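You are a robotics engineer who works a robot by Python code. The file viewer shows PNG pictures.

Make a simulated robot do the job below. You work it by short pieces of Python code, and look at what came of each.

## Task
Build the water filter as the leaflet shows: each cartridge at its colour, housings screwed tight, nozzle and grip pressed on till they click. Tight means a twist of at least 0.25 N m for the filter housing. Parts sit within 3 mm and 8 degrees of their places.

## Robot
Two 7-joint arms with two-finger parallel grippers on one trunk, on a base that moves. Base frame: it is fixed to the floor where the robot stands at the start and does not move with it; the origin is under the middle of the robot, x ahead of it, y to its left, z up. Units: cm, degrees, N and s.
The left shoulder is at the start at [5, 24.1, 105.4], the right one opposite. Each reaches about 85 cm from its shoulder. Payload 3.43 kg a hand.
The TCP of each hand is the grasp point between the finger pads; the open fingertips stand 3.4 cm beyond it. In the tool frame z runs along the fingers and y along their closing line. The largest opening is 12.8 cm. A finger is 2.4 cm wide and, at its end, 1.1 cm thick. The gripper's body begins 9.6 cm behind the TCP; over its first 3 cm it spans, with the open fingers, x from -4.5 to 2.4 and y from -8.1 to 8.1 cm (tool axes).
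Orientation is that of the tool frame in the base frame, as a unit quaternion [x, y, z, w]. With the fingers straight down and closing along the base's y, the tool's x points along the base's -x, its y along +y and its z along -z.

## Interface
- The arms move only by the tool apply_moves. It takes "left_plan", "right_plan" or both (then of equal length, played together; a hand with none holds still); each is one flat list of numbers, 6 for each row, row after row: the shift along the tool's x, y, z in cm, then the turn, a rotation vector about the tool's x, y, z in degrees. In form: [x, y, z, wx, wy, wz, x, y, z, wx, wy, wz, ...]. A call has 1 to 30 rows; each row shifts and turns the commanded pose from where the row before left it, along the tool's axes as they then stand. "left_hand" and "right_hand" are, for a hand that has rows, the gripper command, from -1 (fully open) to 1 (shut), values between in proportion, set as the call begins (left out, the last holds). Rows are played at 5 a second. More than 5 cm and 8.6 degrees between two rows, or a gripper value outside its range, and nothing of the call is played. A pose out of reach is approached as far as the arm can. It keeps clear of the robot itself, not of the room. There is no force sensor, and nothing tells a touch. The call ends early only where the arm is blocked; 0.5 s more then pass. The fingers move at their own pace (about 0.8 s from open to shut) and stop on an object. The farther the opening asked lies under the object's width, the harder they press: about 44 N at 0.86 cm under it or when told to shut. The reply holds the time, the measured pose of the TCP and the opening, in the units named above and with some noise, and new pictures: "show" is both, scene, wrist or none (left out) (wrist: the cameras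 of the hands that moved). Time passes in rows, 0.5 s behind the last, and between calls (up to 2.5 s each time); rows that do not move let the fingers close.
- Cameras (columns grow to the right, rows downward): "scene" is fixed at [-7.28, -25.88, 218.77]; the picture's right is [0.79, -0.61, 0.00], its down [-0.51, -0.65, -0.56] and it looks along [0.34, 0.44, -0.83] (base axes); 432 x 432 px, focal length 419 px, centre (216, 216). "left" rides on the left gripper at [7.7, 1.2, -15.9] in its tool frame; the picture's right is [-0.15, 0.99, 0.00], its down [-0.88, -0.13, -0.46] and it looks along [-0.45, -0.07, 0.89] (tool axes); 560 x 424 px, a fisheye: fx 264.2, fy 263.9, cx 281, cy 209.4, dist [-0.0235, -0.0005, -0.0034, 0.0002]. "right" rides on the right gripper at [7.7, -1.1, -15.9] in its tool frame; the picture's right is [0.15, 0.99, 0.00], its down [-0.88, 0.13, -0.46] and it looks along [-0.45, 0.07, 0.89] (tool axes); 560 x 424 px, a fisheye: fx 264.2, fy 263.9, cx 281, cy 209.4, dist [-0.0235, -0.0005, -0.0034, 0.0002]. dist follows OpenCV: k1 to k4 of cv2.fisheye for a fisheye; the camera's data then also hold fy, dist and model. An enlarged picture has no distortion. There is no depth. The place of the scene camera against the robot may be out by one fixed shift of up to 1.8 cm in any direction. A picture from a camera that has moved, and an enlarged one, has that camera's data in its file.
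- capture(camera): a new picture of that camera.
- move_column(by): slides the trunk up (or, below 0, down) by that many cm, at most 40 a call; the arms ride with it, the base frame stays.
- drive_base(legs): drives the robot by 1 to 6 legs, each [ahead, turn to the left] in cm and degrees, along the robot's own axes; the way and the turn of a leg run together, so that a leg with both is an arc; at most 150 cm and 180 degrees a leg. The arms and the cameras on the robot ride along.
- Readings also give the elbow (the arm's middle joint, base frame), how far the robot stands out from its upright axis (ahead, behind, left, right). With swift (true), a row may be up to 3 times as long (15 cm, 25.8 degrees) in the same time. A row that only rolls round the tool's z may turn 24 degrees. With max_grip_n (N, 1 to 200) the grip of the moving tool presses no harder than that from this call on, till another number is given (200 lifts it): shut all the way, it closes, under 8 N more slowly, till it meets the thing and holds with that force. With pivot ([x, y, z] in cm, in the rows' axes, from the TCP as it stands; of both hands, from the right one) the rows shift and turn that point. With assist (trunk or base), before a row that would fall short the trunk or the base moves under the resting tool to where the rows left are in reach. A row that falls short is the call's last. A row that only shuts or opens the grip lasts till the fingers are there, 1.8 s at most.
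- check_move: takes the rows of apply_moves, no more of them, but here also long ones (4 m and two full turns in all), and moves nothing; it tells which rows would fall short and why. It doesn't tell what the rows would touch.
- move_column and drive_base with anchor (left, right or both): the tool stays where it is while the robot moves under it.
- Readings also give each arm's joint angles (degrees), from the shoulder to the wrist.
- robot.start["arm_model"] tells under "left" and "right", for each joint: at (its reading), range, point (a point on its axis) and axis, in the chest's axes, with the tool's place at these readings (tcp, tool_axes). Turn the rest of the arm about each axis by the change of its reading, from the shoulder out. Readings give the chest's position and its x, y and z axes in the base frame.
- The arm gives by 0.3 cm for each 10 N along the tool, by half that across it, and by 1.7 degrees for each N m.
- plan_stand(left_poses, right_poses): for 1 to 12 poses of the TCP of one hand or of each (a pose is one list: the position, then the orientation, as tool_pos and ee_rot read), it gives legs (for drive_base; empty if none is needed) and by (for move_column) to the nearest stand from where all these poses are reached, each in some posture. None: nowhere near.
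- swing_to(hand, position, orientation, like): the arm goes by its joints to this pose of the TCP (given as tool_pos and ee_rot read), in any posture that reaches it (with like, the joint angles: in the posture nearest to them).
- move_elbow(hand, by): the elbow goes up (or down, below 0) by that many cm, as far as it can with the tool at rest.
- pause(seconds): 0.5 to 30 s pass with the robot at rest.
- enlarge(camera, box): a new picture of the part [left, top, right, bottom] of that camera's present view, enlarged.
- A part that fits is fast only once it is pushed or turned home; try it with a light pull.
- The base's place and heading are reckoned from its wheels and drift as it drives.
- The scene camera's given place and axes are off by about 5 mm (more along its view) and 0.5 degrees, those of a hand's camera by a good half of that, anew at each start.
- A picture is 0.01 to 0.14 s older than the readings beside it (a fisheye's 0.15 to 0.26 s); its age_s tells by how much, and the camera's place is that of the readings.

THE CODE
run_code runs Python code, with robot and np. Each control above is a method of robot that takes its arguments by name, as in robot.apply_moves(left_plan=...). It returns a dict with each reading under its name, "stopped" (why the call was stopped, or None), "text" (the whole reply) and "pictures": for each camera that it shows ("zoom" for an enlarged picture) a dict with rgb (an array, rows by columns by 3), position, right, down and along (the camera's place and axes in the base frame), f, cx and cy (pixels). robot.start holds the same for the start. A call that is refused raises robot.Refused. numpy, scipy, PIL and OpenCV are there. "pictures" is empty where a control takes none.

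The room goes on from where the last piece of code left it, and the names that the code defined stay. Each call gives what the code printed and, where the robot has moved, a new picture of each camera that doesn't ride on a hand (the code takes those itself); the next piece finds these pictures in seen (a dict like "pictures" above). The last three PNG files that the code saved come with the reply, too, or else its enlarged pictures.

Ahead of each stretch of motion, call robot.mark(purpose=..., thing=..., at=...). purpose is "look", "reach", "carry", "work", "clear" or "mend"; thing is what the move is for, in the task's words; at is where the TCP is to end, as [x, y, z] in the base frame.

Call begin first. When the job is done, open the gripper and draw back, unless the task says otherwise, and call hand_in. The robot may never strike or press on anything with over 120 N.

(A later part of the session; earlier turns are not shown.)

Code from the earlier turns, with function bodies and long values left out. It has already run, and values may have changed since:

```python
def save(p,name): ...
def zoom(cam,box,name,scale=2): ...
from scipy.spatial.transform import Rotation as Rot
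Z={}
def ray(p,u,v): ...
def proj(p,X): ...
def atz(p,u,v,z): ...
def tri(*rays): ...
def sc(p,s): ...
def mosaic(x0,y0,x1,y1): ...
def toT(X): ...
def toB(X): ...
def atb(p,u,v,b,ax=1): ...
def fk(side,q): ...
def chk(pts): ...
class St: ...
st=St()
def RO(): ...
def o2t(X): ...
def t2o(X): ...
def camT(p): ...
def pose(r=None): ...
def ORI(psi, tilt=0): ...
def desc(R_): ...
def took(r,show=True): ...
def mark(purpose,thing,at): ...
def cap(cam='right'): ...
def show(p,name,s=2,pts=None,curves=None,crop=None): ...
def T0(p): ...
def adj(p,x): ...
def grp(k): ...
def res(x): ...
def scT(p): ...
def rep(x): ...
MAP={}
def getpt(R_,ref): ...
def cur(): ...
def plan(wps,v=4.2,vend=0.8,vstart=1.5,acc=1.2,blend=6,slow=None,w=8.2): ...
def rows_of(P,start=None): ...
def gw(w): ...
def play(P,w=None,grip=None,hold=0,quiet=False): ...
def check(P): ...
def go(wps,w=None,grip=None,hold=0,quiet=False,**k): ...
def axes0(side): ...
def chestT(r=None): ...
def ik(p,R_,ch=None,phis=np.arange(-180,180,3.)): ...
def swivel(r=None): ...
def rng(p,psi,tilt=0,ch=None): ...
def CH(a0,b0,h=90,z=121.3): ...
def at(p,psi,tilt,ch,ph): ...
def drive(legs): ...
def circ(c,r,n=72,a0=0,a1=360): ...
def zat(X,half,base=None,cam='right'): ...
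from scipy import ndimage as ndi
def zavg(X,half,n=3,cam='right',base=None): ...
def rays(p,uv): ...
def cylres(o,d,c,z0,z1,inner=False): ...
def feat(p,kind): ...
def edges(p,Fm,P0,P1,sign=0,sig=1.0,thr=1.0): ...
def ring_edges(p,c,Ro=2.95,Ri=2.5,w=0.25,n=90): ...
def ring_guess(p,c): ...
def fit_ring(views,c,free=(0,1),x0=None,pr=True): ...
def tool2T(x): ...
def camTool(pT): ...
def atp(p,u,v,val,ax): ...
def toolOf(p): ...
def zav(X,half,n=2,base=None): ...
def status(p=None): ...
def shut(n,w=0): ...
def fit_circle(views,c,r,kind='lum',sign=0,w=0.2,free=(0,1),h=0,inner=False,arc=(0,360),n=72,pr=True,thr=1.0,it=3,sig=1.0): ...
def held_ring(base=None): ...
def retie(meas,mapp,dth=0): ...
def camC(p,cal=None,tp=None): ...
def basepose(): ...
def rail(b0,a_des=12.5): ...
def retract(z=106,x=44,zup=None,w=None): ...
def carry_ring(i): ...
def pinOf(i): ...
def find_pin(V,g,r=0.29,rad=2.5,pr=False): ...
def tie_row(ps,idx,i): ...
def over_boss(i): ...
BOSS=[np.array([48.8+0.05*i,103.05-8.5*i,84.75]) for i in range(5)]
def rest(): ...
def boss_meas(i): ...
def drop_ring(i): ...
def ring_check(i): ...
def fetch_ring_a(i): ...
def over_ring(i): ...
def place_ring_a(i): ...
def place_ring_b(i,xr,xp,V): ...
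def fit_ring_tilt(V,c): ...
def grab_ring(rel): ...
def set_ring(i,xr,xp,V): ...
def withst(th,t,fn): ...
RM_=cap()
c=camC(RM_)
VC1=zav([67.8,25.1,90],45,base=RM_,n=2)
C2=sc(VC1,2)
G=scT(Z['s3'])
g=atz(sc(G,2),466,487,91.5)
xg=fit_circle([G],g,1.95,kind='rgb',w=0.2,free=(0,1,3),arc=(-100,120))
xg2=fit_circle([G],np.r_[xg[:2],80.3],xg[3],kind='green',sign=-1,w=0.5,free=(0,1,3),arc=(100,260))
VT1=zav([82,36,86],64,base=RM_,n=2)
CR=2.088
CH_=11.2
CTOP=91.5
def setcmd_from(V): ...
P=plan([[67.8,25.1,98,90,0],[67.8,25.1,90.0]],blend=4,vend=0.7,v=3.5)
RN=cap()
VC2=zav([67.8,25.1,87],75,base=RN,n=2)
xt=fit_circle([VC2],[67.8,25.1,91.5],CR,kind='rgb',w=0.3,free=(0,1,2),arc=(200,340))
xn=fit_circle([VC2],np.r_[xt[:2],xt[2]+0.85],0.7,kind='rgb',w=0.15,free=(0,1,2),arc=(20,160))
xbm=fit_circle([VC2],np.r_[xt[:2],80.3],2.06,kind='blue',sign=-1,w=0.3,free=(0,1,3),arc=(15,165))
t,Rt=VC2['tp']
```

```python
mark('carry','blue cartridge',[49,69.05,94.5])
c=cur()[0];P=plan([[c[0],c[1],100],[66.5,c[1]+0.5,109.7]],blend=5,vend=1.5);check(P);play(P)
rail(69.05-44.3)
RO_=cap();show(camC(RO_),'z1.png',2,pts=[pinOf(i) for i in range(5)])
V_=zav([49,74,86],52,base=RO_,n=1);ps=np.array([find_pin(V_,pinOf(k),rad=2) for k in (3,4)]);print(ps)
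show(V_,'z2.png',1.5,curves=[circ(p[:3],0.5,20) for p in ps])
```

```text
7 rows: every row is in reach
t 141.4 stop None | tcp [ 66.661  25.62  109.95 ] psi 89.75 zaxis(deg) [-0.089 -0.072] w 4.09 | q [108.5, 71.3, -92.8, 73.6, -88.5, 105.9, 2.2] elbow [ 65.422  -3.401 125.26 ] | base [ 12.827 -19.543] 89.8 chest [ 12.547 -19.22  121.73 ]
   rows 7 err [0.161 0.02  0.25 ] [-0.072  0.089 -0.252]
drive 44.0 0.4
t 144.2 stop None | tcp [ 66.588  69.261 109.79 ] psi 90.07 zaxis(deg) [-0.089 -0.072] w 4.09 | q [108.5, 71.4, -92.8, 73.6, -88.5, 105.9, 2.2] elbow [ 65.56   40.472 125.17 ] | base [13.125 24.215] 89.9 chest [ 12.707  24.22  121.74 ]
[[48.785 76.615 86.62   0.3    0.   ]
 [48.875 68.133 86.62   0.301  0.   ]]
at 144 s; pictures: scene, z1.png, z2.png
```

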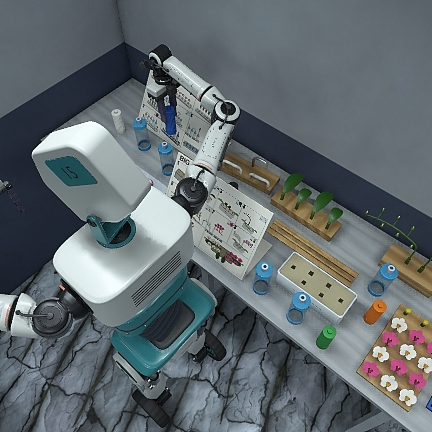

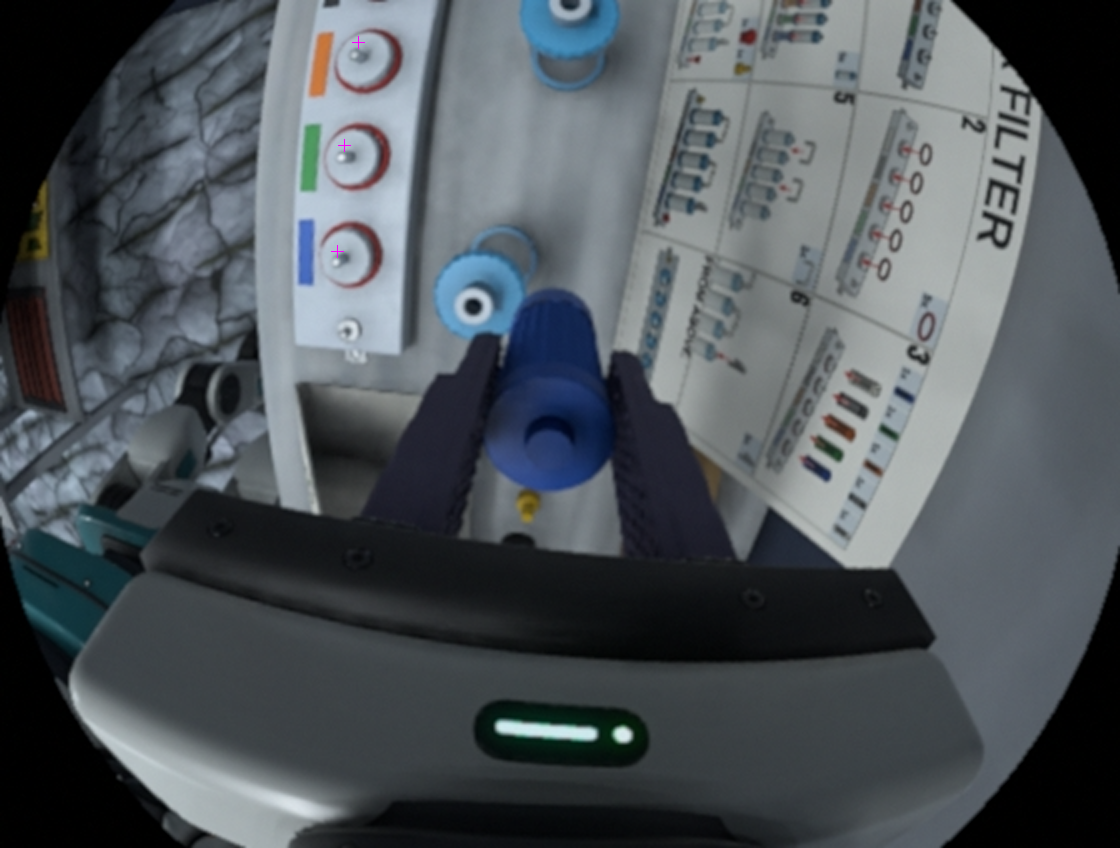

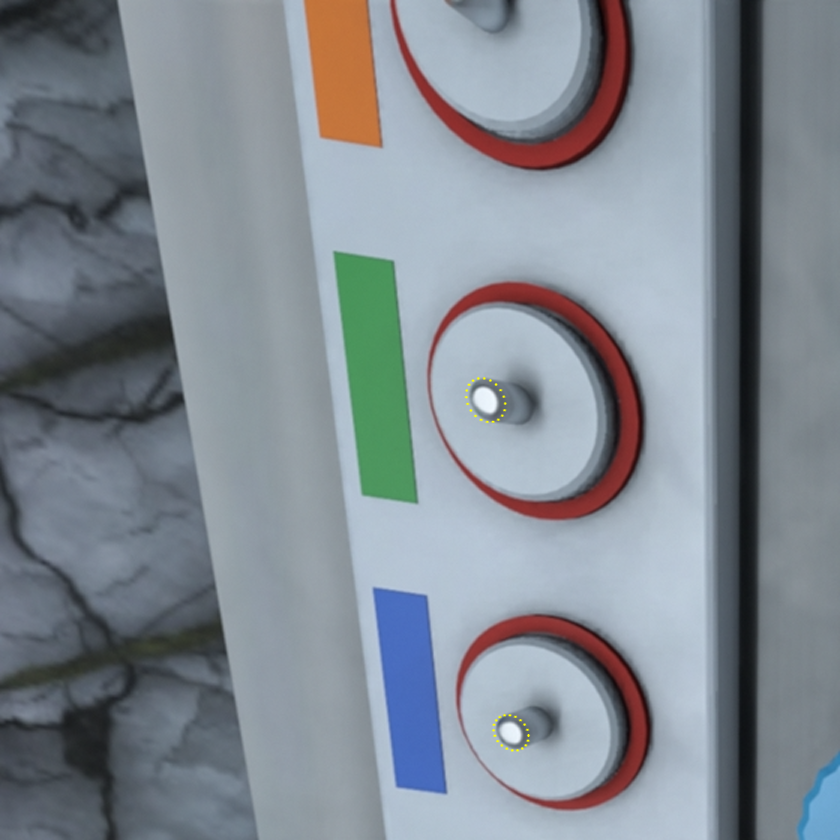

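```python
def toolview(V):   # the same picture in a frame tied to the tool: x,y like table axes at psi=90, z up, origin TCP
    t,Rt=V['tp'];Rq=ORI(90)*Rt.inv();q=dict(V);q['position']=Rq.apply(V['position']-t)
    for k in('right','down','along'):q[k]=Rq.apply(V[k])
    return q
def held_cart(base,g=(0.03,-0.3,1.45),kind='rgb',name='z2.png',sign=0,tk='rgb'):
    c=camC(base);t,Rt=c['tp'];V=zav(t+Rt.apply([0,0,2.5]),72,base=base,n=2);Q=toolview(V)
    xn=fit_circle([Q],np.array(g)+[0,0,0.85],0.7,kind=tk,w=0.3,free=(0,1,2),arc=(20,160),pr=False)
    xn=fit_circle([Q],xn[:3],0.7,kind=tk,w=0.08,free=(0,1,2),arc=(20,160),thr=0.3)
    xt=fit_circle([Q],xn[:3]-[0,0,0.85],CR,kind=tk,w=0.2,free=(0,1,2),arc=(200,340))
    xb=fit_circle([Q],xt[:3]-[0,0,CH_-0.05],2.07,kind=kind,sign=sign,w=0.25,free=(0,1),arc=(15,165))
    show(Q,name,1,curves=[circ(xt[:3],xt[3]),circ(xn[:3],xn[3],30),circ(xb[:3],xb[3],40,0,180)])
    return xt[:3],xb[:3],V
setcmd_from(V_);tie_row(ps,[3,4],4)
top,bot,_=held_cart(RO_,name='z3.png')
def hover_cart(i,bot,via):
    tg=pinOf(i)+[0,0,0.8]-bot
    P=plan(via+[[tg[0],tg[1],max(tg[2]+6,cur()[0][2]-1),90,0],list(tg)],blend=6,vend=0.7);check(P);play(P);rest()
hover_cart(4,bot,[])
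RP=cap();top,bot,V=held_cart(RP,top)
VQ=zav(BOSS[4]+[0,4.5,0],75,base=RP,n=2);xq=find_pin(VQ,pinOf(3),rad=1,pr=True)
xq2=fit_circle([VQ],np.r_[xq[:2],84.75],2.218,w=0.06,free=(0,1,2))
xb=fit_circle([VQ],np.r_[xq[:2]+[0.05,-8.5],84.75],2.218,w=0.07,free=(0,1),arc=(30,150))
t,Rt=VQ['tp'];B=t+(Rt*ORI(90).inv()).apply(bot);print('cart bottom',B,'target',xq[:2]+[0.05,-8.5]-B[:2],xb[:2]-B[:2])
show(VQ,'z1.png',2,curves=[circ(xq[:3],xq[3],20),circ(xq2[:3],xq2[3]),circ(xb[:3],xb[3],40,0,180),circ(B,2.07,40,0,180)])
```

```text
spacing 8.482529177005182 dth 0.2733712259688223
circle [ 0.067 -0.34   2.244  0.7    0.   ] n 72 mad 0.0011 in 1.0
circle [ 0.054 -0.372  1.339  2.088  0.   ] n 72 mad 0.0034 in 0.99
circle [-0.015 -0.242 -9.811  2.07   0.   ] n 72 mad 0.0026 in 0.92
9 rows: every row is in reach
t 147.0 stop None | tcp [49.014 69.278 97.24 ] psi 89.96 zaxis(deg) [-0.089 -0.072] w 4.09 | q [95.6, 67.4, -97.8, 103.3, -88.5, 87.0, 35.6] elbow [ 64.926  43.66  122.41 ] | base [13.041 25.354] 89.6 chest [ 12.68   25.339 121.42 ]
   rows 9 err [-0.001 -0.014  0.009] [-0.072  0.089 -0.042]
circle [ 0.065 -0.316  2.285  0.7    0.   ] n 72 mad 0.0008 in 1.0
circle [ 0.056 -0.365  1.342  2.088  0.   ] n 72 mad 0.0027 in 0.97
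circle [-0.009 -0.233 -9.808  2.07   0.   ] n 72 mad 0.0033 in 0.94
circle [48.953 77.771 86.62   0.294  0.   ] n 72 mad 0.0043 in 1.0
circle [48.977 77.779 84.688  2.218  0.   ] n 72 mad 0.002 in 1.0
circle [49.022 69.286 84.75   2.218  0.   ] n 66 mad 0.0036 in 0.97
cart bottom [49.009 69.114 87.532] target [-0.006  0.157] [0.013 0.172]
at 148 s; pictures: scene, z3.png, z2.png, z1.png
```

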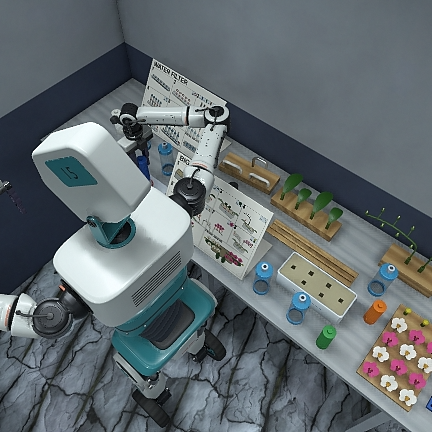

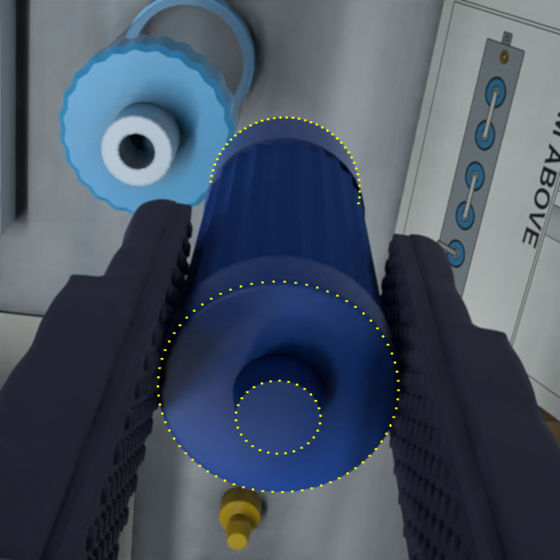

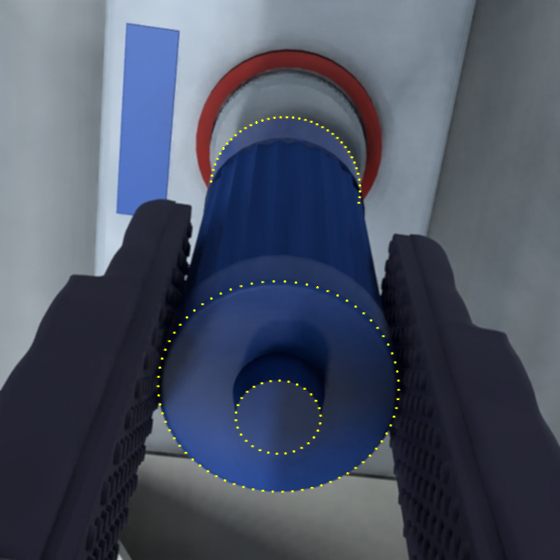

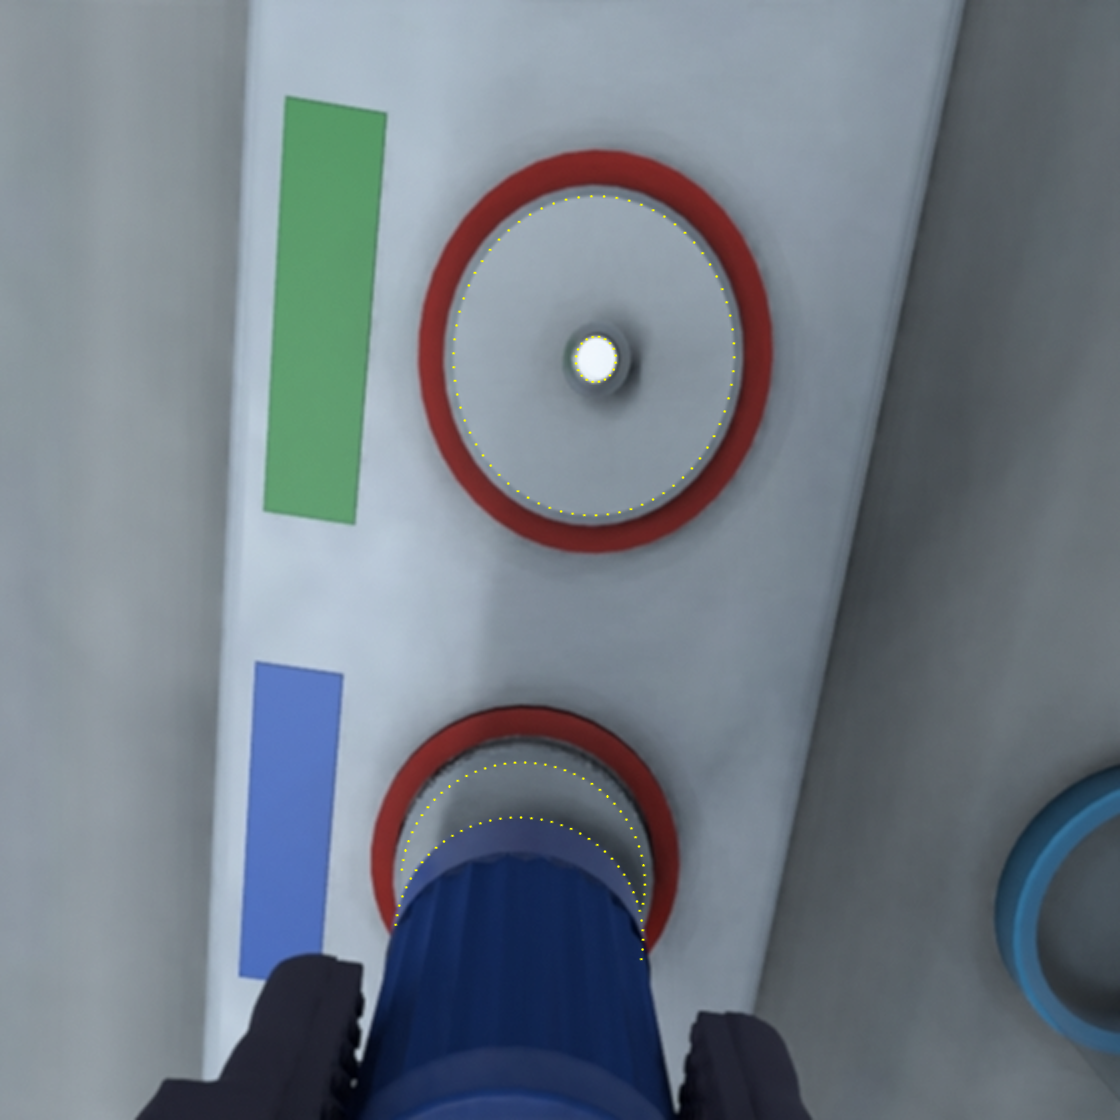

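```python
def press_cart(i,d,B,name,extra=0.35):
    c=cur()[0];d=np.r_[d,0];dz=BOSS[i][2]-B[2]
    mark('work',name,c+d+[0,0,dz])
    go([c+d+[0,0,-0.5],c+d+[0,0,dz-extra]],v=0.6,vend=0.35,vstart=0.5,blend=0.3);rest()
def cart_state(i,top,**k):
    R_=cap();status(R_);top2,bot2,V=held_cart(R_,top,**k)
    VQ=zav(BOSS[i]+[0,4.5,0],75,base=R_,n=2)
    if i>0:
        xq=find_pin(VQ,pinOf(i-1),rad=1);xq2=fit_circle([VQ],np.r_[xq[:2],84.75],2.218,w=0.06,free=(0,1,2));ref=xq2[:3]+[0.05,-8.5,0]
    else: ref=BOSS[0]
    t,Rt=VQ['tp'];B=t+(Rt*ORI(90).inv()).apply(bot2);print('slip',top2-top,'foot-boss',B-ref)
    show(VQ,'z1.png',2,curves=[circ(B,2.07,40,0,180)]);return top2,bot2
press_cart(4,[0.01,0.165],B,'blue cartridge')
cart_state(4,top)
```

```text
t 149.4 stop None | tcp [49.037 69.293 94.44 ] psi 89.80 zaxis(deg) [-0.127  0.339] w 4.08 | q [92.0, 67.2, -98.9, 103.0, -90.9, 82.7, 35.6] elbow [ 64.618  43.991 121.66 ] | base [12.626 25.278] 89.4 chest [ 12.662  25.352 121.41 ]
   rows 6 err [ 0.012 -0.164  0.341] [ 0.339  0.127 -0.203]
camtool [48.916 69.437 94.325] -cmd [-0.109 -0.02   0.225] [ 0.248  0.106 -0.259]  read-cmd [ 0.018 -0.185  0.341] [ 0.178  0.144 -0.203]
circle [ 0.041 -0.331  2.736  0.7    0.   ] n 72 mad 0.0009 in 1.0
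circle [ 0.056 -0.364  1.795  2.088  0.   ] n 72 mad 0.0023 in 1.0
circle [ 0.103 -0.195 -9.355  2.07   0.   ] n 72 mad 0.0032 in 0.9
circle [48.928 77.743 84.675  2.218  0.   ] n 72 mad 0.0017 in 1.0
slip [0.001 0.    0.453] foot-boss [0.023 0.039 0.294]
at 150 s; pictures: scene, z2.png, z1.png
```

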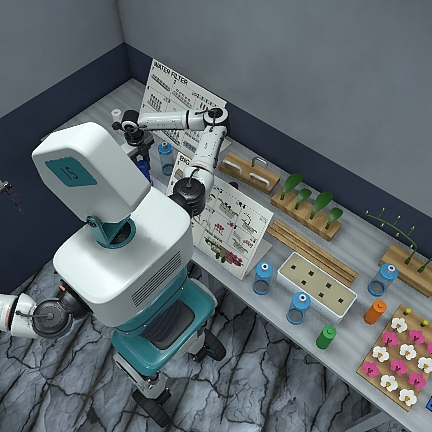

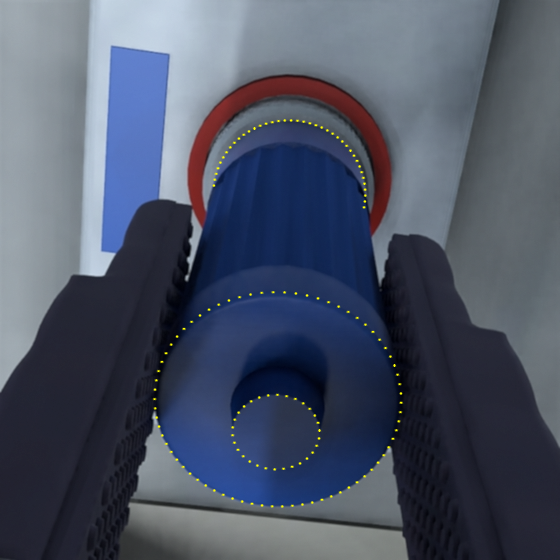

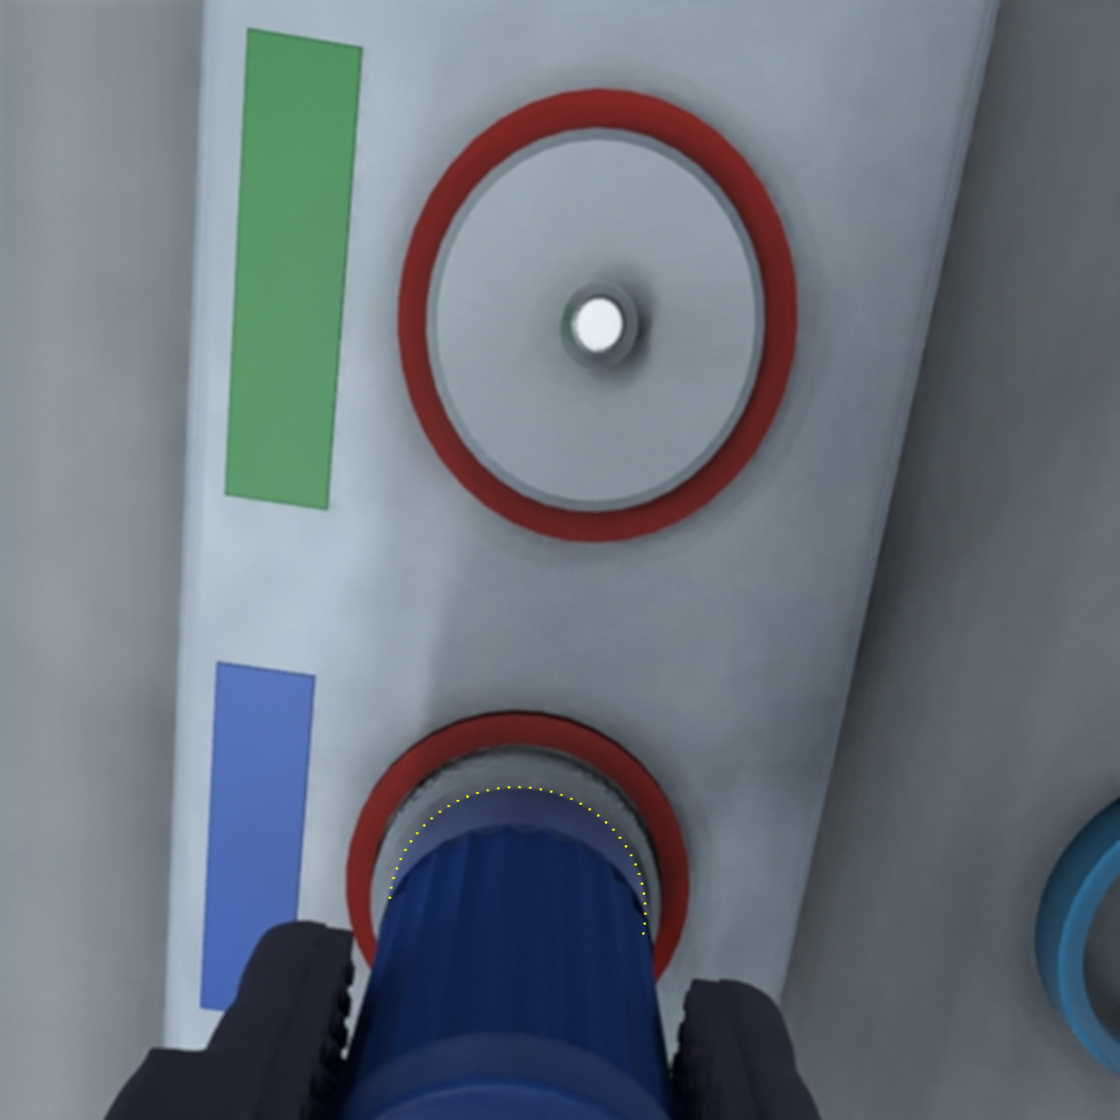

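```python
CH_=11.45
def cart_height(i,top,**k):
    R_=cap();status(R_);top2,bot2,V=held_cart(R_,top,**k)
    VQ=zav(BOSS[i]+[0,4.5,0],75,base=R_,n=2)
    xq=find_pin(VQ,pinOf(i-1),rad=1);xq2=fit_circle([VQ],np.r_[xq[:2],84.75],2.218,w=0.06,free=(0,1,2),pr=False);ref=xq2[:3]+[0.05,-8.5,0]
    t,Rt=VQ['tp'];Tp=t+(Rt*ORI(90).inv()).apply(top2);print('slip',top2-top,'top-boss',Tp-ref,'tcp-boss',t-ref);return top2
top=np.array([0.056,-0.364,1.795])
go([cur()[0]+[0,0,0.55]],v=0.3,vend=0.3,vstart=0.3);rest()
top=cart_height(4,top)
```

```text
t 150.6 stop None | tcp [48.94  69.314 94.7  ] psi 89.96 zaxis(deg) [-0.25  -0.055] w 4.08 | q [92.3, 67.3, -98.6, 102.9, -90.3, 83.3, 35.3] elbow [ 64.674  43.918 121.74 ] | base [12.624 25.269] 89.4 chest [ 12.658  25.333 121.41 ]
   rows 2 err [-0.086 -0.143  0.051] [-0.055  0.25  -0.042]
camtool [48.904 69.393 94.666] -cmd [-0.121 -0.064  0.017] [-0.149  0.226 -0.277]  read-cmd [-0.091 -0.121  0.071] [-0.055  0.25  -0.042]
circle [ 0.037 -0.332  2.811  0.7    0.   ] n 72 mad 0.0012 in 1.0
circle [ 0.058 -0.409  1.742  2.088  0.   ] n 72 mad 0.0071 in 0.85
circle [ 0.176 -0.668 -9.658  2.07   0.   ] n 72 mad 0.0306 in 0.49
slip [ 0.002 -0.045 -0.053] top-boss [ 0.059 -0.281 11.773] tcp-boss [-0.004  0.124 10.03 ]
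at 151 s; pictures: scene, z2.png
```

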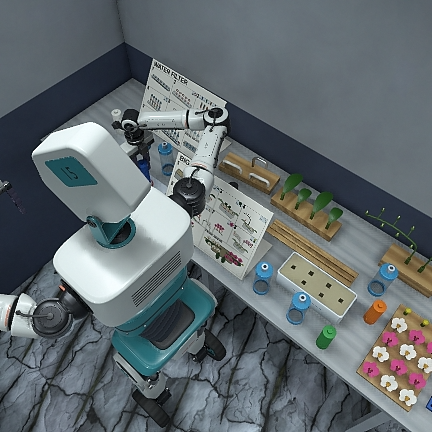

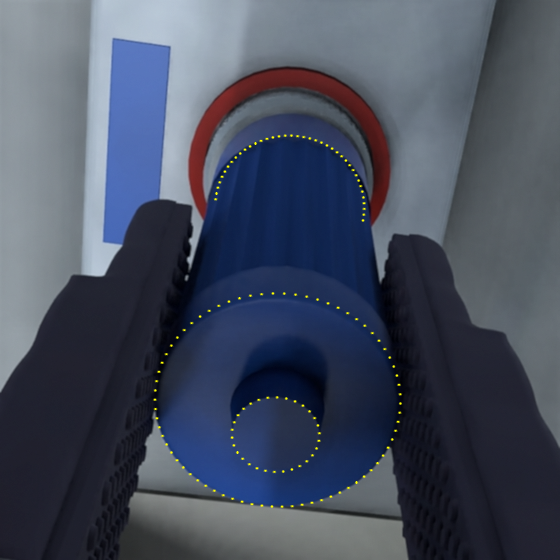

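```python
CH_=11.2
go([cur()[0]+[0,0.08,-1.2]],v=0.35,vend=0.3,vstart=0.3,w=0,grip=55);rest()
top=cart_height(4,[0.056,-0.364,1.795])
```

```text
t 152.2 stop None | tcp [49.005 69.525 94.27 ] psi 89.80 zaxis(deg) [-0.127  0.339] w 4.07 | q [91.6, 67.0, -98.6, 102.4, -91.0, 82.5, 35.4] elbow [ 64.388  44.061 121.3  ] | base [12.626 25.278] 89.4 chest [ 12.62   25.106 121.41 ]
   rows 4 err [-0.02  -0.012  0.821] [ 0.339  0.127 -0.203]
camtool [48.967 69.544 94.212] -cmd [-0.058  0.007  0.763] [ 0.425  0.071 -0.353]  read-cmd [-0.018 -0.002  0.821] [ 0.5    0.11  -0.203]
circle [ 0.047 -0.329  2.681  0.7    0.   ] n 72 mad 0.0007 in 1.0
circle [ 0.061 -0.414  1.736  2.088  0.   ] n 72 mad 0.0024 in 1.0
circle [ 0.088 -0.35  -9.414  2.07   0.   ] n 72 mad 0.0043 in 0.75
slip [ 0.005 -0.05  -0.059] top-boss [ 0.037 -0.06  11.382] tcp-boss [-0.024  0.367  9.649]
at 153 s; pictures: scene, z2.png
```

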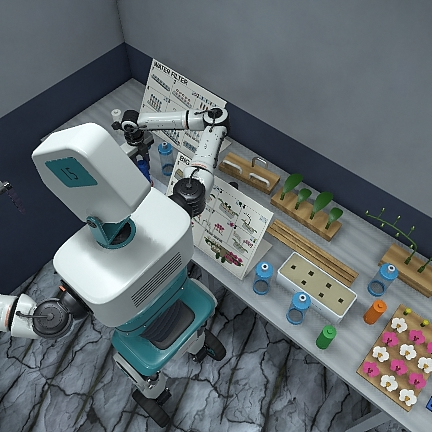

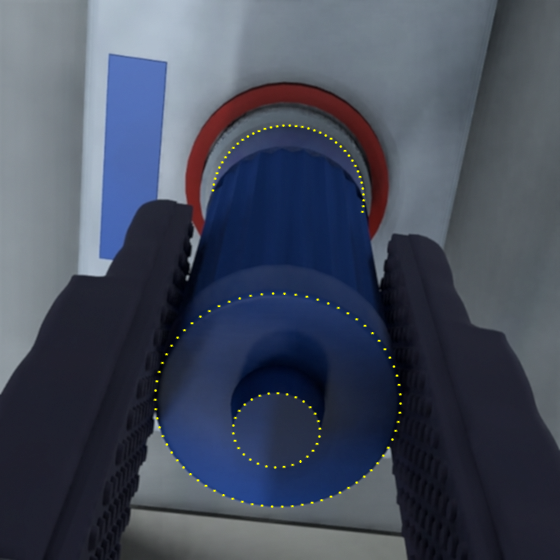

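```python
go([cur()[0]+[0,0,1.08]],v=0.4,vend=0.3,vstart=0.4);rest()
top=cart_height(4,[0.056,-0.4,1.75])
```

```text
t 153.5 stop None | tcp [48.989 69.549 94.57 ] psi 89.96 zaxis(deg) [-0.038  0.411] w 4.07 | q [92.0, 67.2, -98.3, 103.1, -91.0, 83.1, 35.8] elbow [ 64.576  43.694 121.87 ] | base [12.626 25.278] 89.4 chest [ 12.728  25.277 121.41 ]
   rows 3 err [-0.036  0.012  0.041] [ 0.411  0.038 -0.042]
camtool [48.929 69.513 94.625] -cmd [-0.096 -0.024  0.095] [ 0.424 -0.079 -0.278]  read-cmd [-0.038  0.002  0.041] [ 0.339  0.127 -0.042]
circle [ 0.046 -0.33   2.689  0.7    0.   ] n 72 mad 0.0006 in 1.0
circle [ 0.06  -0.403  1.749  2.088  0.   ] n 72 mad 0.0027 in 1.0
circle [ 0.09  -0.315 -9.401  2.07   0.   ] n 72 mad 0.0068 in 0.76
slip [ 0.004 -0.003 -0.001] top-boss [-0.027 -0.146 11.65 ] tcp-boss [-0.083  0.271  9.904]
at 154 s; pictures: scene, z2.png
```

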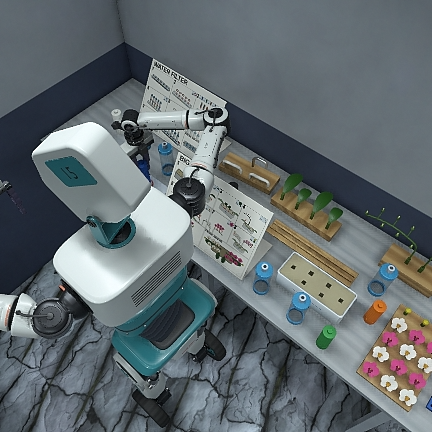

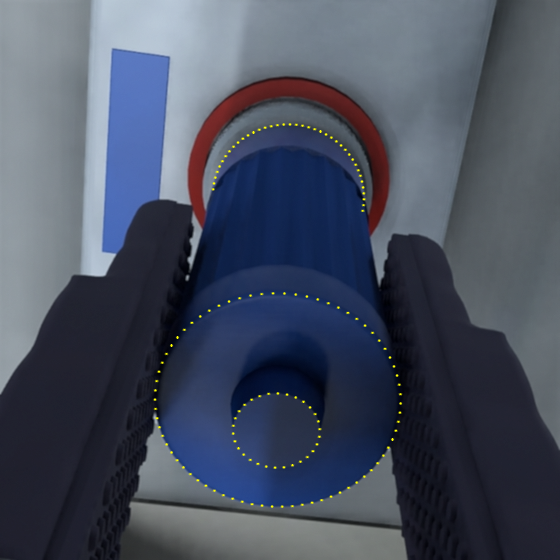

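```python
CH_=11.4
go([cur()[0]+[0,0,-0.4]],v=0.3,vend=0.3,vstart=0.3)
a,b,h=basepose();mark('clear','blue cartridge',[44,b+44,106]);shut(None,w=6.2);rest()
top=cart_height(4,[0.056,-0.4,1.75])
def retract(z=106,x=44,w=None,zup=104):
    c=cur()[0];a,b,h=basepose()
    return go([[c[0],c[1],zup],[44,b+x,z]],blend=2.5,vend=1.5,w=w)
retract()
MAP['green']=np.array([42.2,-21.55,91.5])
mark('reach','green cartridge',[42.2,-21.5,90]);rail(-21.55-44)
RQ=cap();show(camC(RQ),'z1.png',2,pts=[MAP['green']])
```

```text
t 154.6 stop None | tcp [48.925 69.44  94.22 ] psi 89.96 zaxis(deg) [-0.271  0.517] w 4.07 | q [91.6, 67.3, -98.4, 103.0, -91.1, 82.7, 35.6] elbow [ 64.722  43.806 121.36 ] | base [12.626 25.278] 89.4 chest [ 12.716  25.269 121.43 ]
   rows 2 err [-0.1   -0.097  0.091] [ 0.517  0.272 -0.042]
t 155.5 stop None | tcp [49.052 69.413 94.06 ] psi 89.64 zaxis(deg) [ 0.161 -0.017] w 6.17 | q [91.5, 67.0, -98.5, 102.7, -91.2, 83.0, 35.7] elbow [ 64.688  43.885 121.55 ] | base [12.624 25.269] 89.4 chest [ 12.734  25.256 121.43 ]
   rows 1 err [ 0.027 -0.124 -0.069] [-0.017 -0.161 -0.364]
camtool [49.005 69.392 94.187] -cmd [-0.02  -0.145  0.058] [-0.008 -0.302 -0.247]  read-cmd [ 0.029 -0.114 -0.059] [ 0.144 -0.178 -0.364]
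circle [ 0.036 -0.236  2.792  0.7    0.   ] n 72 mad 0.0007 in 1.0
circle [ 0.033 -0.285  1.876  2.088  0.   ] n 72 mad 0.0024 in 1.0
circle [-0.003 -0.216 -9.474  2.07   0.   ] n 72 mad 0.0055 in 0.9
slip [-0.023  0.115  0.126] top-boss [ 0.035 -0.084 11.381] tcp-boss [0.012 0.2   9.505]
t 157.5 stop None | tcp [ 43.915  69.194 106.05 ] psi 89.80 zaxis(deg) [0.178 0.144] w 6.17 | q [103.6, 61.0, -92.3, 104.7, -81.4, 97.7, 44.1] elbow [ 63.25   46.602 125.56 ] | base [12.624 25.269] 89.4 chest [ 12.803  25.486 121.59 ]
   rows 5 err [-0.085 -0.062  0.05 ] [ 0.144 -0.178 -0.203]
drive -91.0 0
t 162.3 stop None | tcp [ 42.986 -21.056 105.94 ] psi 88.74 zaxis(deg) [0.18  0.142] w 6.17 | q [103.6, 61.0, -92.3, 104.7, -81.4, 97.6, 44.0] elbow [ 61.422 -44.173 125.41 ] | base [ 11.425 -64.372] 88.7 chest [ 11.027 -64.226 121.46 ]
at 162 s; pictures: scene, z2.png, z1.png
```

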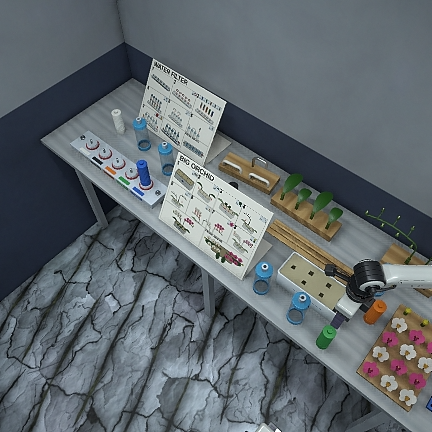

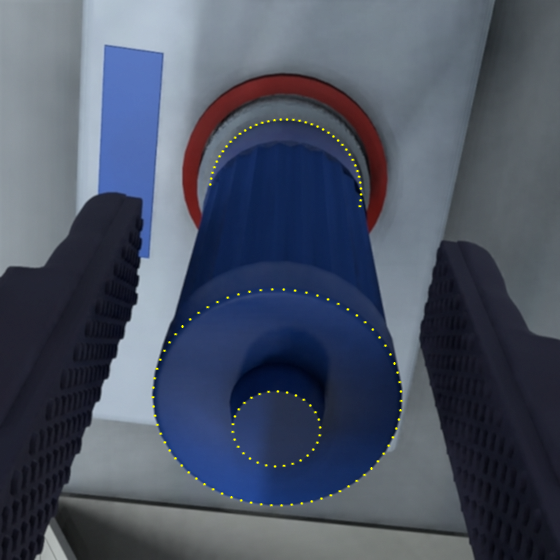

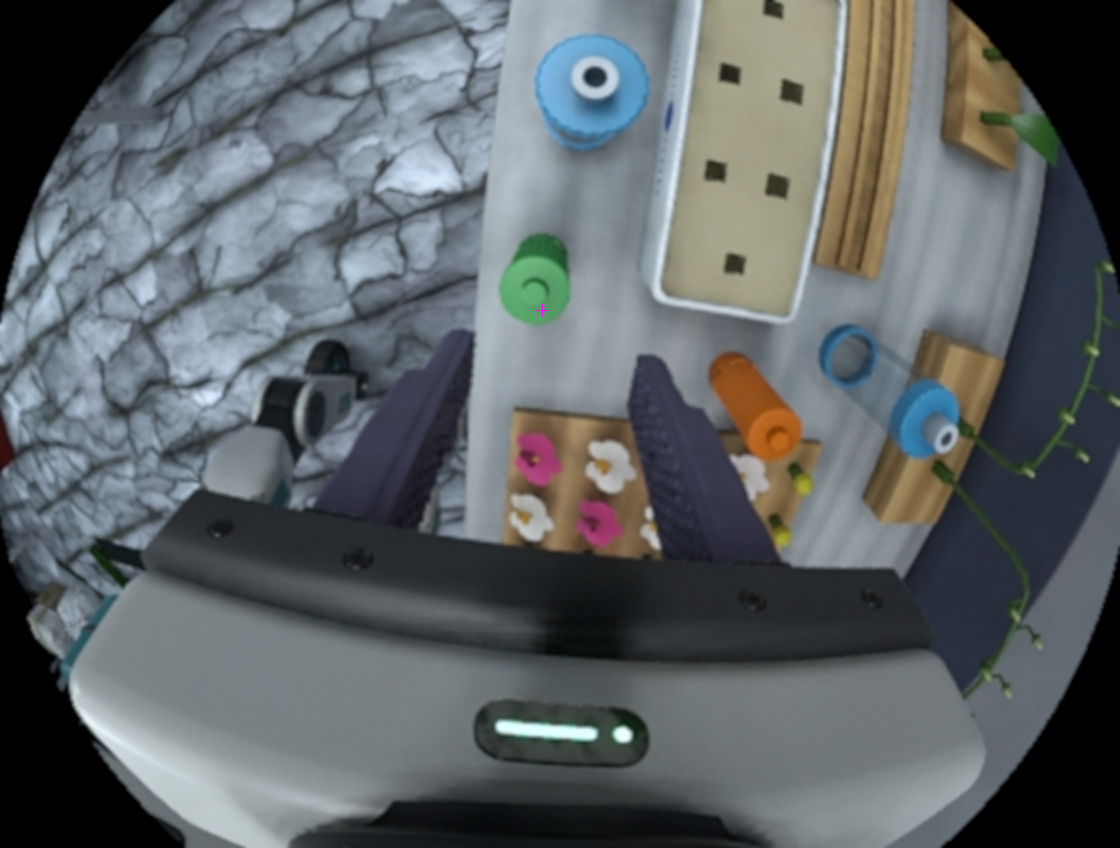

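```python
def find_circle(V,g,rings,rad=2.5,step=0.05,d=0.08):
    """rings: list of (dz, r, arc); best (a,b) by colour step across these circles"""
    I=[ndi.gaussian_filter(V['rgb'][...,k].astype(np.float32),1.0) for k in range(3)]
    gs=np.arange(-rad,rad+.01,step);A,B=np.meshgrid(gs,gs);C=np.c_[A.ravel()+g[0],B.ravel()+g[1],np.full(A.size,g[2])];S=0
    def smp(X):
        uv=proj(V,X);return np.stack([ndi.map_coordinates(J,[uv[:,1]-.5,uv[:,0]-.5],order=1,mode='nearest') for J in I],1)
    for dz,r,arc in rings:
        for t in np.radians(np.linspace(arc[0],arc[1],18)):
            u=np.array([np.cos(t),np.sin(t),0]);S=S+np.sqrt(np.linalg.norm(smp(C+u*(r-d)+[0,0,dz])-smp(C+u*(r+d)+[0,0,dz]),axis=1))
    return C[np.argmax(S)]
def locate_cart(name,base=None):
    base=base or cap();m=MAP[name];V=zav(m-[0,0,1],48,base=base,n=2)
    g=find_circle(V,[m[0],m[1],CTOP],[(0,CR,(0,340)),(0.9,0.7,(0,180))])
    x=fit_circle([V],g,CR,kind='rgb',w=0.15,free=(0,1,3),arc=(150,390));print('off',x[:2]-m[:2])
    show(V,'z3.png',1,curves=[circ(x[:3],x[3])]);return x,V
def grab_cart(name,x,V):
    setcmd_from(V);m=np.r_[MAP[name][:2],CTOP];retie(x[:3],m)
    mark('reach',name+' cartridge',[m[0],m[1],90.0])
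    P=plan([[m[0],m[1],99,90,0],[m[0],m[1],90.0]],blend=4,vend=0.7,v=3.5);check(P);play(P,w=6.2);shut(40)
    return held_cart(cap(),(0.03,0,1.45))
x,V=locate_cart('green',RQ)
assert abs(x[3]-CR)<0.06
top,bot,V=grab_cart('green',x,V)
```

```text
circle [ 41.63  -20.38   91.5     2.098   0.   ] n 72 mad 0.0034 in 1.0
off [-0.57  1.17]
6 rows: every row is in reach
t 163.9 stop None | tcp [ 42.304 -21.623  90.   ] psi 90.05 zaxis(deg) [0.089 0.072] w 6.17 | q [86.8, 58.3, -100.6, 104.0, -95.1, 77.4, 44.9] elbow [ 61.907 -43.965 119.98 ] | base [ 12.001 -65.564] 88.7 chest [ 11.398 -65.466 121.67 ]
   rows 6 err [ 0.104 -0.073  0.   ] [ 0.072 -0.089  0.047]
t 165.9 stop None | tcp [ 42.238 -21.405  89.89 ] psi 90.05 zaxis(deg) [ 0.072 -0.089] w 4.07 | q [86.7, 58.2, -100.5, 103.6, -94.9, 77.5, 44.6] elbow [ 61.51  -43.666 120.17 ] | base [ 11.999 -65.573] 88.7 chest [ 11.398 -65.466 121.68 ]
   rows 1 err [ 0.038  0.145 -0.11 ] [-0.089 -0.072  0.047]
circle [ 0.036 -0.083  2.418  0.7    0.   ] n 72 mad 0.0007 in 1.0
circle [ 0.058 -0.138  1.488  2.088  0.   ] n 72 mad 0.0023 in 1.0
circle [ 0.131 -0.101 -9.862  2.07   0.   ] n 72 mad 0.0068 in 0.86
at 166 s; pictures: scene, z3.png, z2.png
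```

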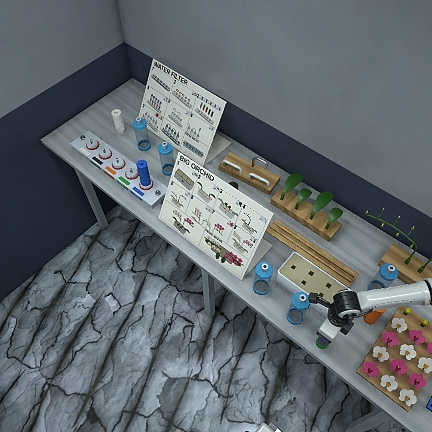

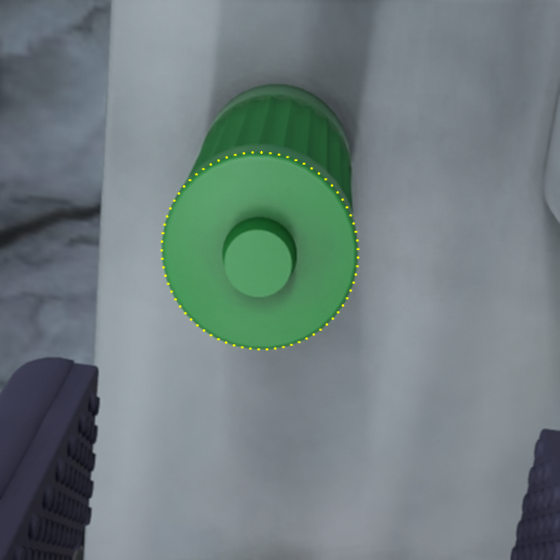

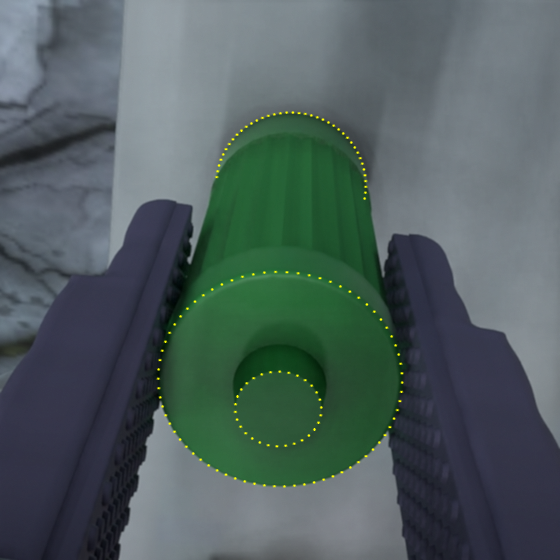

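```python
def loc_row(i,base=None,idx=None):
    base=base or cap();idx=idx or [i-1,i];V_=zav((pinOf(idx[0])+pinOf(idx[1]))/2,64,base=base,n=1)
    xr=ring_guess(V_,np.r_[BOSS[idx[0]][:2],83.7]);o=xr[:2]-BOSS[idx[0]][:2];print('off',o)
    ps=np.array([find_pin(V_,pinOf(k)+[o[0],o[1],0],rad=0.8) for k in idx]);print(ps)
    show(V_,'z3.png',1,curves=[circ(p[:3],0.5,20) for p in ps])
    assert abs(np.linalg.norm(ps[0,:2]-ps[1,:2])-8.5)<0.15
    setcmd_from(V_);tie_row(ps,idx,idx[1])
def cart_align(i,top):
    R_=cap();top,bot,V=held_cart(R_,top)
    VQ=zav(BOSS[i]+[0,4.5,0],75,base=R_,n=2);xq=find_pin(VQ,pinOf(i-1),rad=1,pr=True)
    xq2=fit_circle([VQ],np.r_[xq[:2],84.75],2.218,w=0.06,free=(0,1,2))
    xb=fit_circle([VQ],np.r_[xq2[:2]+[0.05,-8.5],xq2[2]],2.218,w=0.07,free=(0,1),arc=(30,150))
    t,Rt=VQ['tp'];B=t+(Rt*ORI(90).inv()).apply(bot);print('cart bottom',B,'target',xq2[:2]+[0.05,-8.5]-B[:2],xb[:2]-B[:2])
    show(VQ,'z1.png',1.5,curves=[circ(xq[:3],xq[3],20),circ(xq2[:3],xq2[3]),circ(xb[:3],xb[3],40,0,180),circ(B,2.07,40,0,180)])
    return top,xb[:3]-B
mark('carry','green cartridge',[49,77.5,94.5])
c=cur()[0];P=plan([[c[0],c[1],101],[44,c[1],109.8]],blend=4,vend=1.5);check(P);play(P)
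rail(BOSS[3][1]-44.3)
R_=cap();top,bot,_=held_cart(R_,top);loc_row(3,R_)
```

```text
7 rows: every row is in reach
t 167.7 stop None | tcp [ 44.011 -21.382 109.88 ] psi 90.21 zaxis(deg) [0.017 0.161] w 4.07 | q [107.5, 59.1, -90.7, 100.1, -78.5, 102.4, 40.7] elbow [ 61.931 -44.911 126.72 ] | base [ 11.999 -65.573] 88.7 chest [ 11.518 -65.482 121.35 ]
   rows 7 err [0.011 0.168 0.08 ] [ 0.161 -0.017  0.208]
drive 98.7 1.2
t 172.9 stop None | tcp [ 44.686  77.263 109.74 ] psi 91.43 zaxis(deg) [0.015 0.161] w 4.07 | q [107.5, 59.2, -90.7, 100.3, -78.6, 102.4, 40.8] elbow [ 62.851  54.214 126.53 ] | base [12.796 32.586] 89.9 chest [ 13.091  32.483 121.32 ]
circle [ 0.036 -0.08   2.419  0.7    0.   ] n 72 mad 0.0008 in 1.0
circle [ 0.058 -0.151  1.472  2.088  0.   ] n 72 mad 0.0028 in 0.94
circle [ 0.14  -0.112 -9.878  2.07   0.   ] n 72 mad 0.0046 in 0.86
off [ 0.65 -0.35]
[[49.504 85.758 86.62   0.302  0.   ]
 [49.532 77.268 86.62   0.302  0.   ]]
spacing 8.489953410052085 dth -0.14515794402408738
at 173 s; pictures: scene, z2.png, z3.png
```

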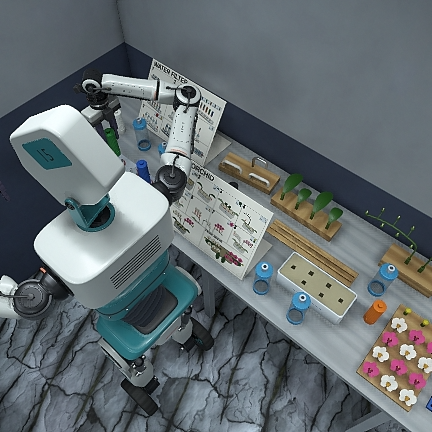

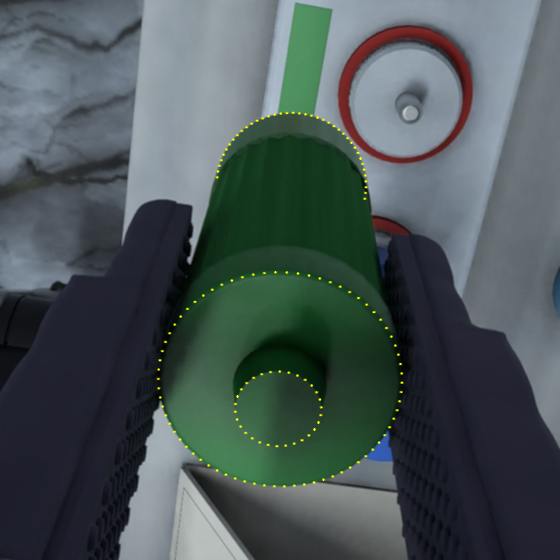

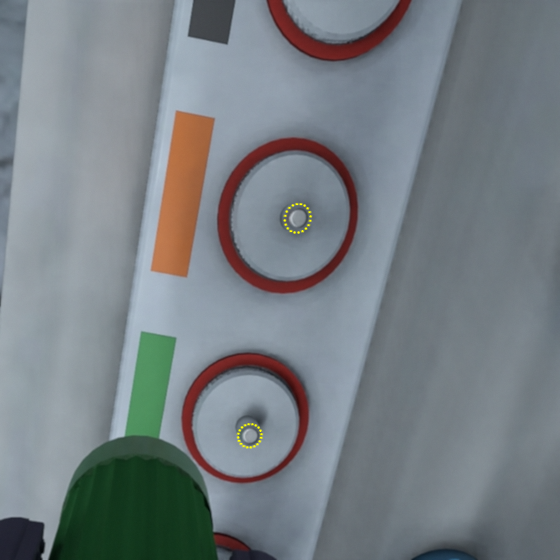

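```python
hover_cart(3,bot,[]);top,d=cart_align(3,top);print(d)
```

```text
6 rows: every row is in reach
t 174.5 stop None | tcp [48.799 77.561 97.21 ] psi 90.26 zaxis(deg) [-0.145  0.177] w 4.07 | q [93.5, 67.0, -95.2, 102.1, -89.1, 87.6, 34.9] elbow [ 64.405  51.623 122.03 ] | base [12.323 32.807] 90.1 chest [ 12.554  32.738 121.32 ]
   rows 6 err [-0.011 -0.1   -0.088] [0.178 0.144 0.264]
circle [ 0.036 -0.076  2.426  0.7    0.   ] n 72 mad 0.0008 in 1.0
circle [ 0.062 -0.207  1.398  2.088  0.   ] n 72 mad 0.0028 in 0.99
circle [ 0.143 -0.117 -9.952  2.07   0.   ] n 72 mad 0.0078 in 0.82
circle [48.955 86.075 86.62   0.293  0.   ] n 72 mad 0.0047 in 1.0
circle [48.979 86.09  84.647  2.218  0.   ] n 72 mad 0.0019 in 1.0
circle [49.024 77.586 84.647  2.218  0.   ] n 61 mad 0.0035 in 0.95
cart bottom [48.951 77.533 87.263] target [0.077 0.057] [0.072 0.054]
[ 0.072  0.054 -2.616]
at 175 s; pictures: scene, z2.png, z1.png
```

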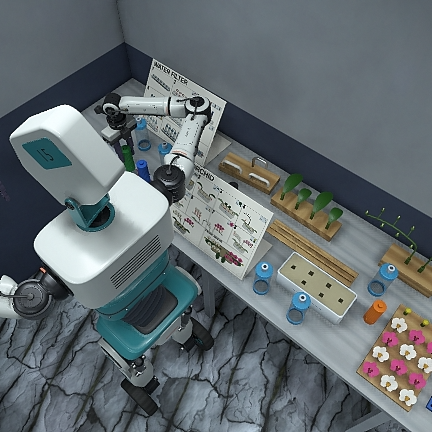

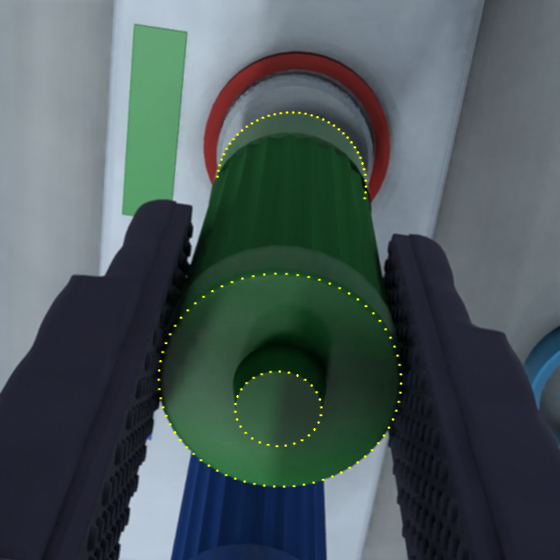

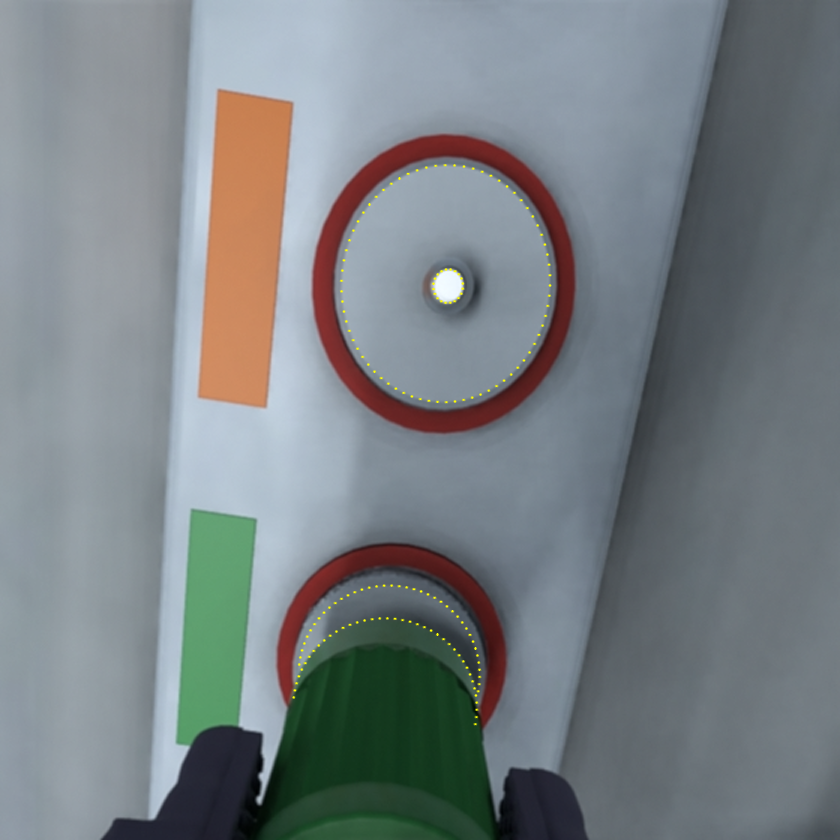

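```python
def held_cart(base,g=(0.03,-0.3,1.45),kind='rgb',name='z2.png',sign=0,tk='rgb',pr=False):
    c=camC(base);t,Rt=c['tp'];V=zav(t+Rt.apply([0,0,2.5]),72,base=base,n=3);Q=toolview(V)
    xn=fit_circle([Q],np.array(g)+[0,0,0.93],0.7,kind=tk,w=0.3,free=(0,1,2),arc=(20,160),pr=False,thr=0.3)
    xn=fit_circle([Q],xn[:3],0.7,kind=tk,w=0.08,free=(0,1,2),arc=(20,160),thr=0.3)
    xt=fit_circle([Q],xn[:3]-[0,0.04,0.93],CR,kind=tk,w=0.12,free=(0,1),arc=(200,340),thr=0.3)
    xb=fit_circle([Q],xt[:3]-[0,-0.06,11.38],2.07,kind=kind,sign=sign,w=0.2,free=(0,1),arc=(15,165),thr=0.3)
    show(Q,name,1,curves=[circ(xt[:3],xt[3]),circ(xn[:3],xn[3],30),circ(xb[:3],xb[3],40,0,180)])
    return xt[:3],xb[:3],V
def press_cart(i,d,name,extra=0.4):
    c=cur()[0];dd=np.r_[d[:2],0]
    mark('work',name,c+d)
    go([c+dd+[0,0,-0.35],c+d+[0,0,-extra]],v=0.55,vend=0.35,vstart=0.4,blend=0.2);rest()
d[2]-=0.07;d[1]+=0.01
press_cart(3,d,'green cartridge');top2=cart_height(3,[0.06,-0.13,1.49])
```

```text
t 176.4 stop None | tcp [48.837 77.645 94.67 ] psi 90.26 zaxis(deg) [-0.145  0.177] w 4.07 | q [91.6, 66.5, -97.9, 101.2, -90.7, 83.4, 34.6] elbow [ 64.188  52.148 121.04 ] | base [12.323 32.807] 90.1 chest [ 12.544  32.74  121.49 ]
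   rows 6 err [-0.045 -0.08   0.458] [0.178 0.144 0.264]
camtool [48.886 77.859 94.577] -cmd [0.004 0.134 0.365] [0.152 0.121 0.13 ]  read-cmd [-0.033 -0.072  0.458] [0.178 0.144 0.264]
circle [ 0.036 -0.075  2.422  0.7    0.   ] n 72 mad 0.0009 in 1.0
circle [ 0.055 -0.14   1.492  2.088  0.   ] n 72 mad 0.0041 in 0.96
circle [ 0.141 -0.112 -9.888  2.07   0.   ] n 72 mad 0.0124 in 0.62
slip [-0.005 -0.01   0.002] top-boss [-0.044  0.03  11.404] tcp-boss [-0.103  0.173  9.913]
at 177 s; pictures: scene, z2.png
```

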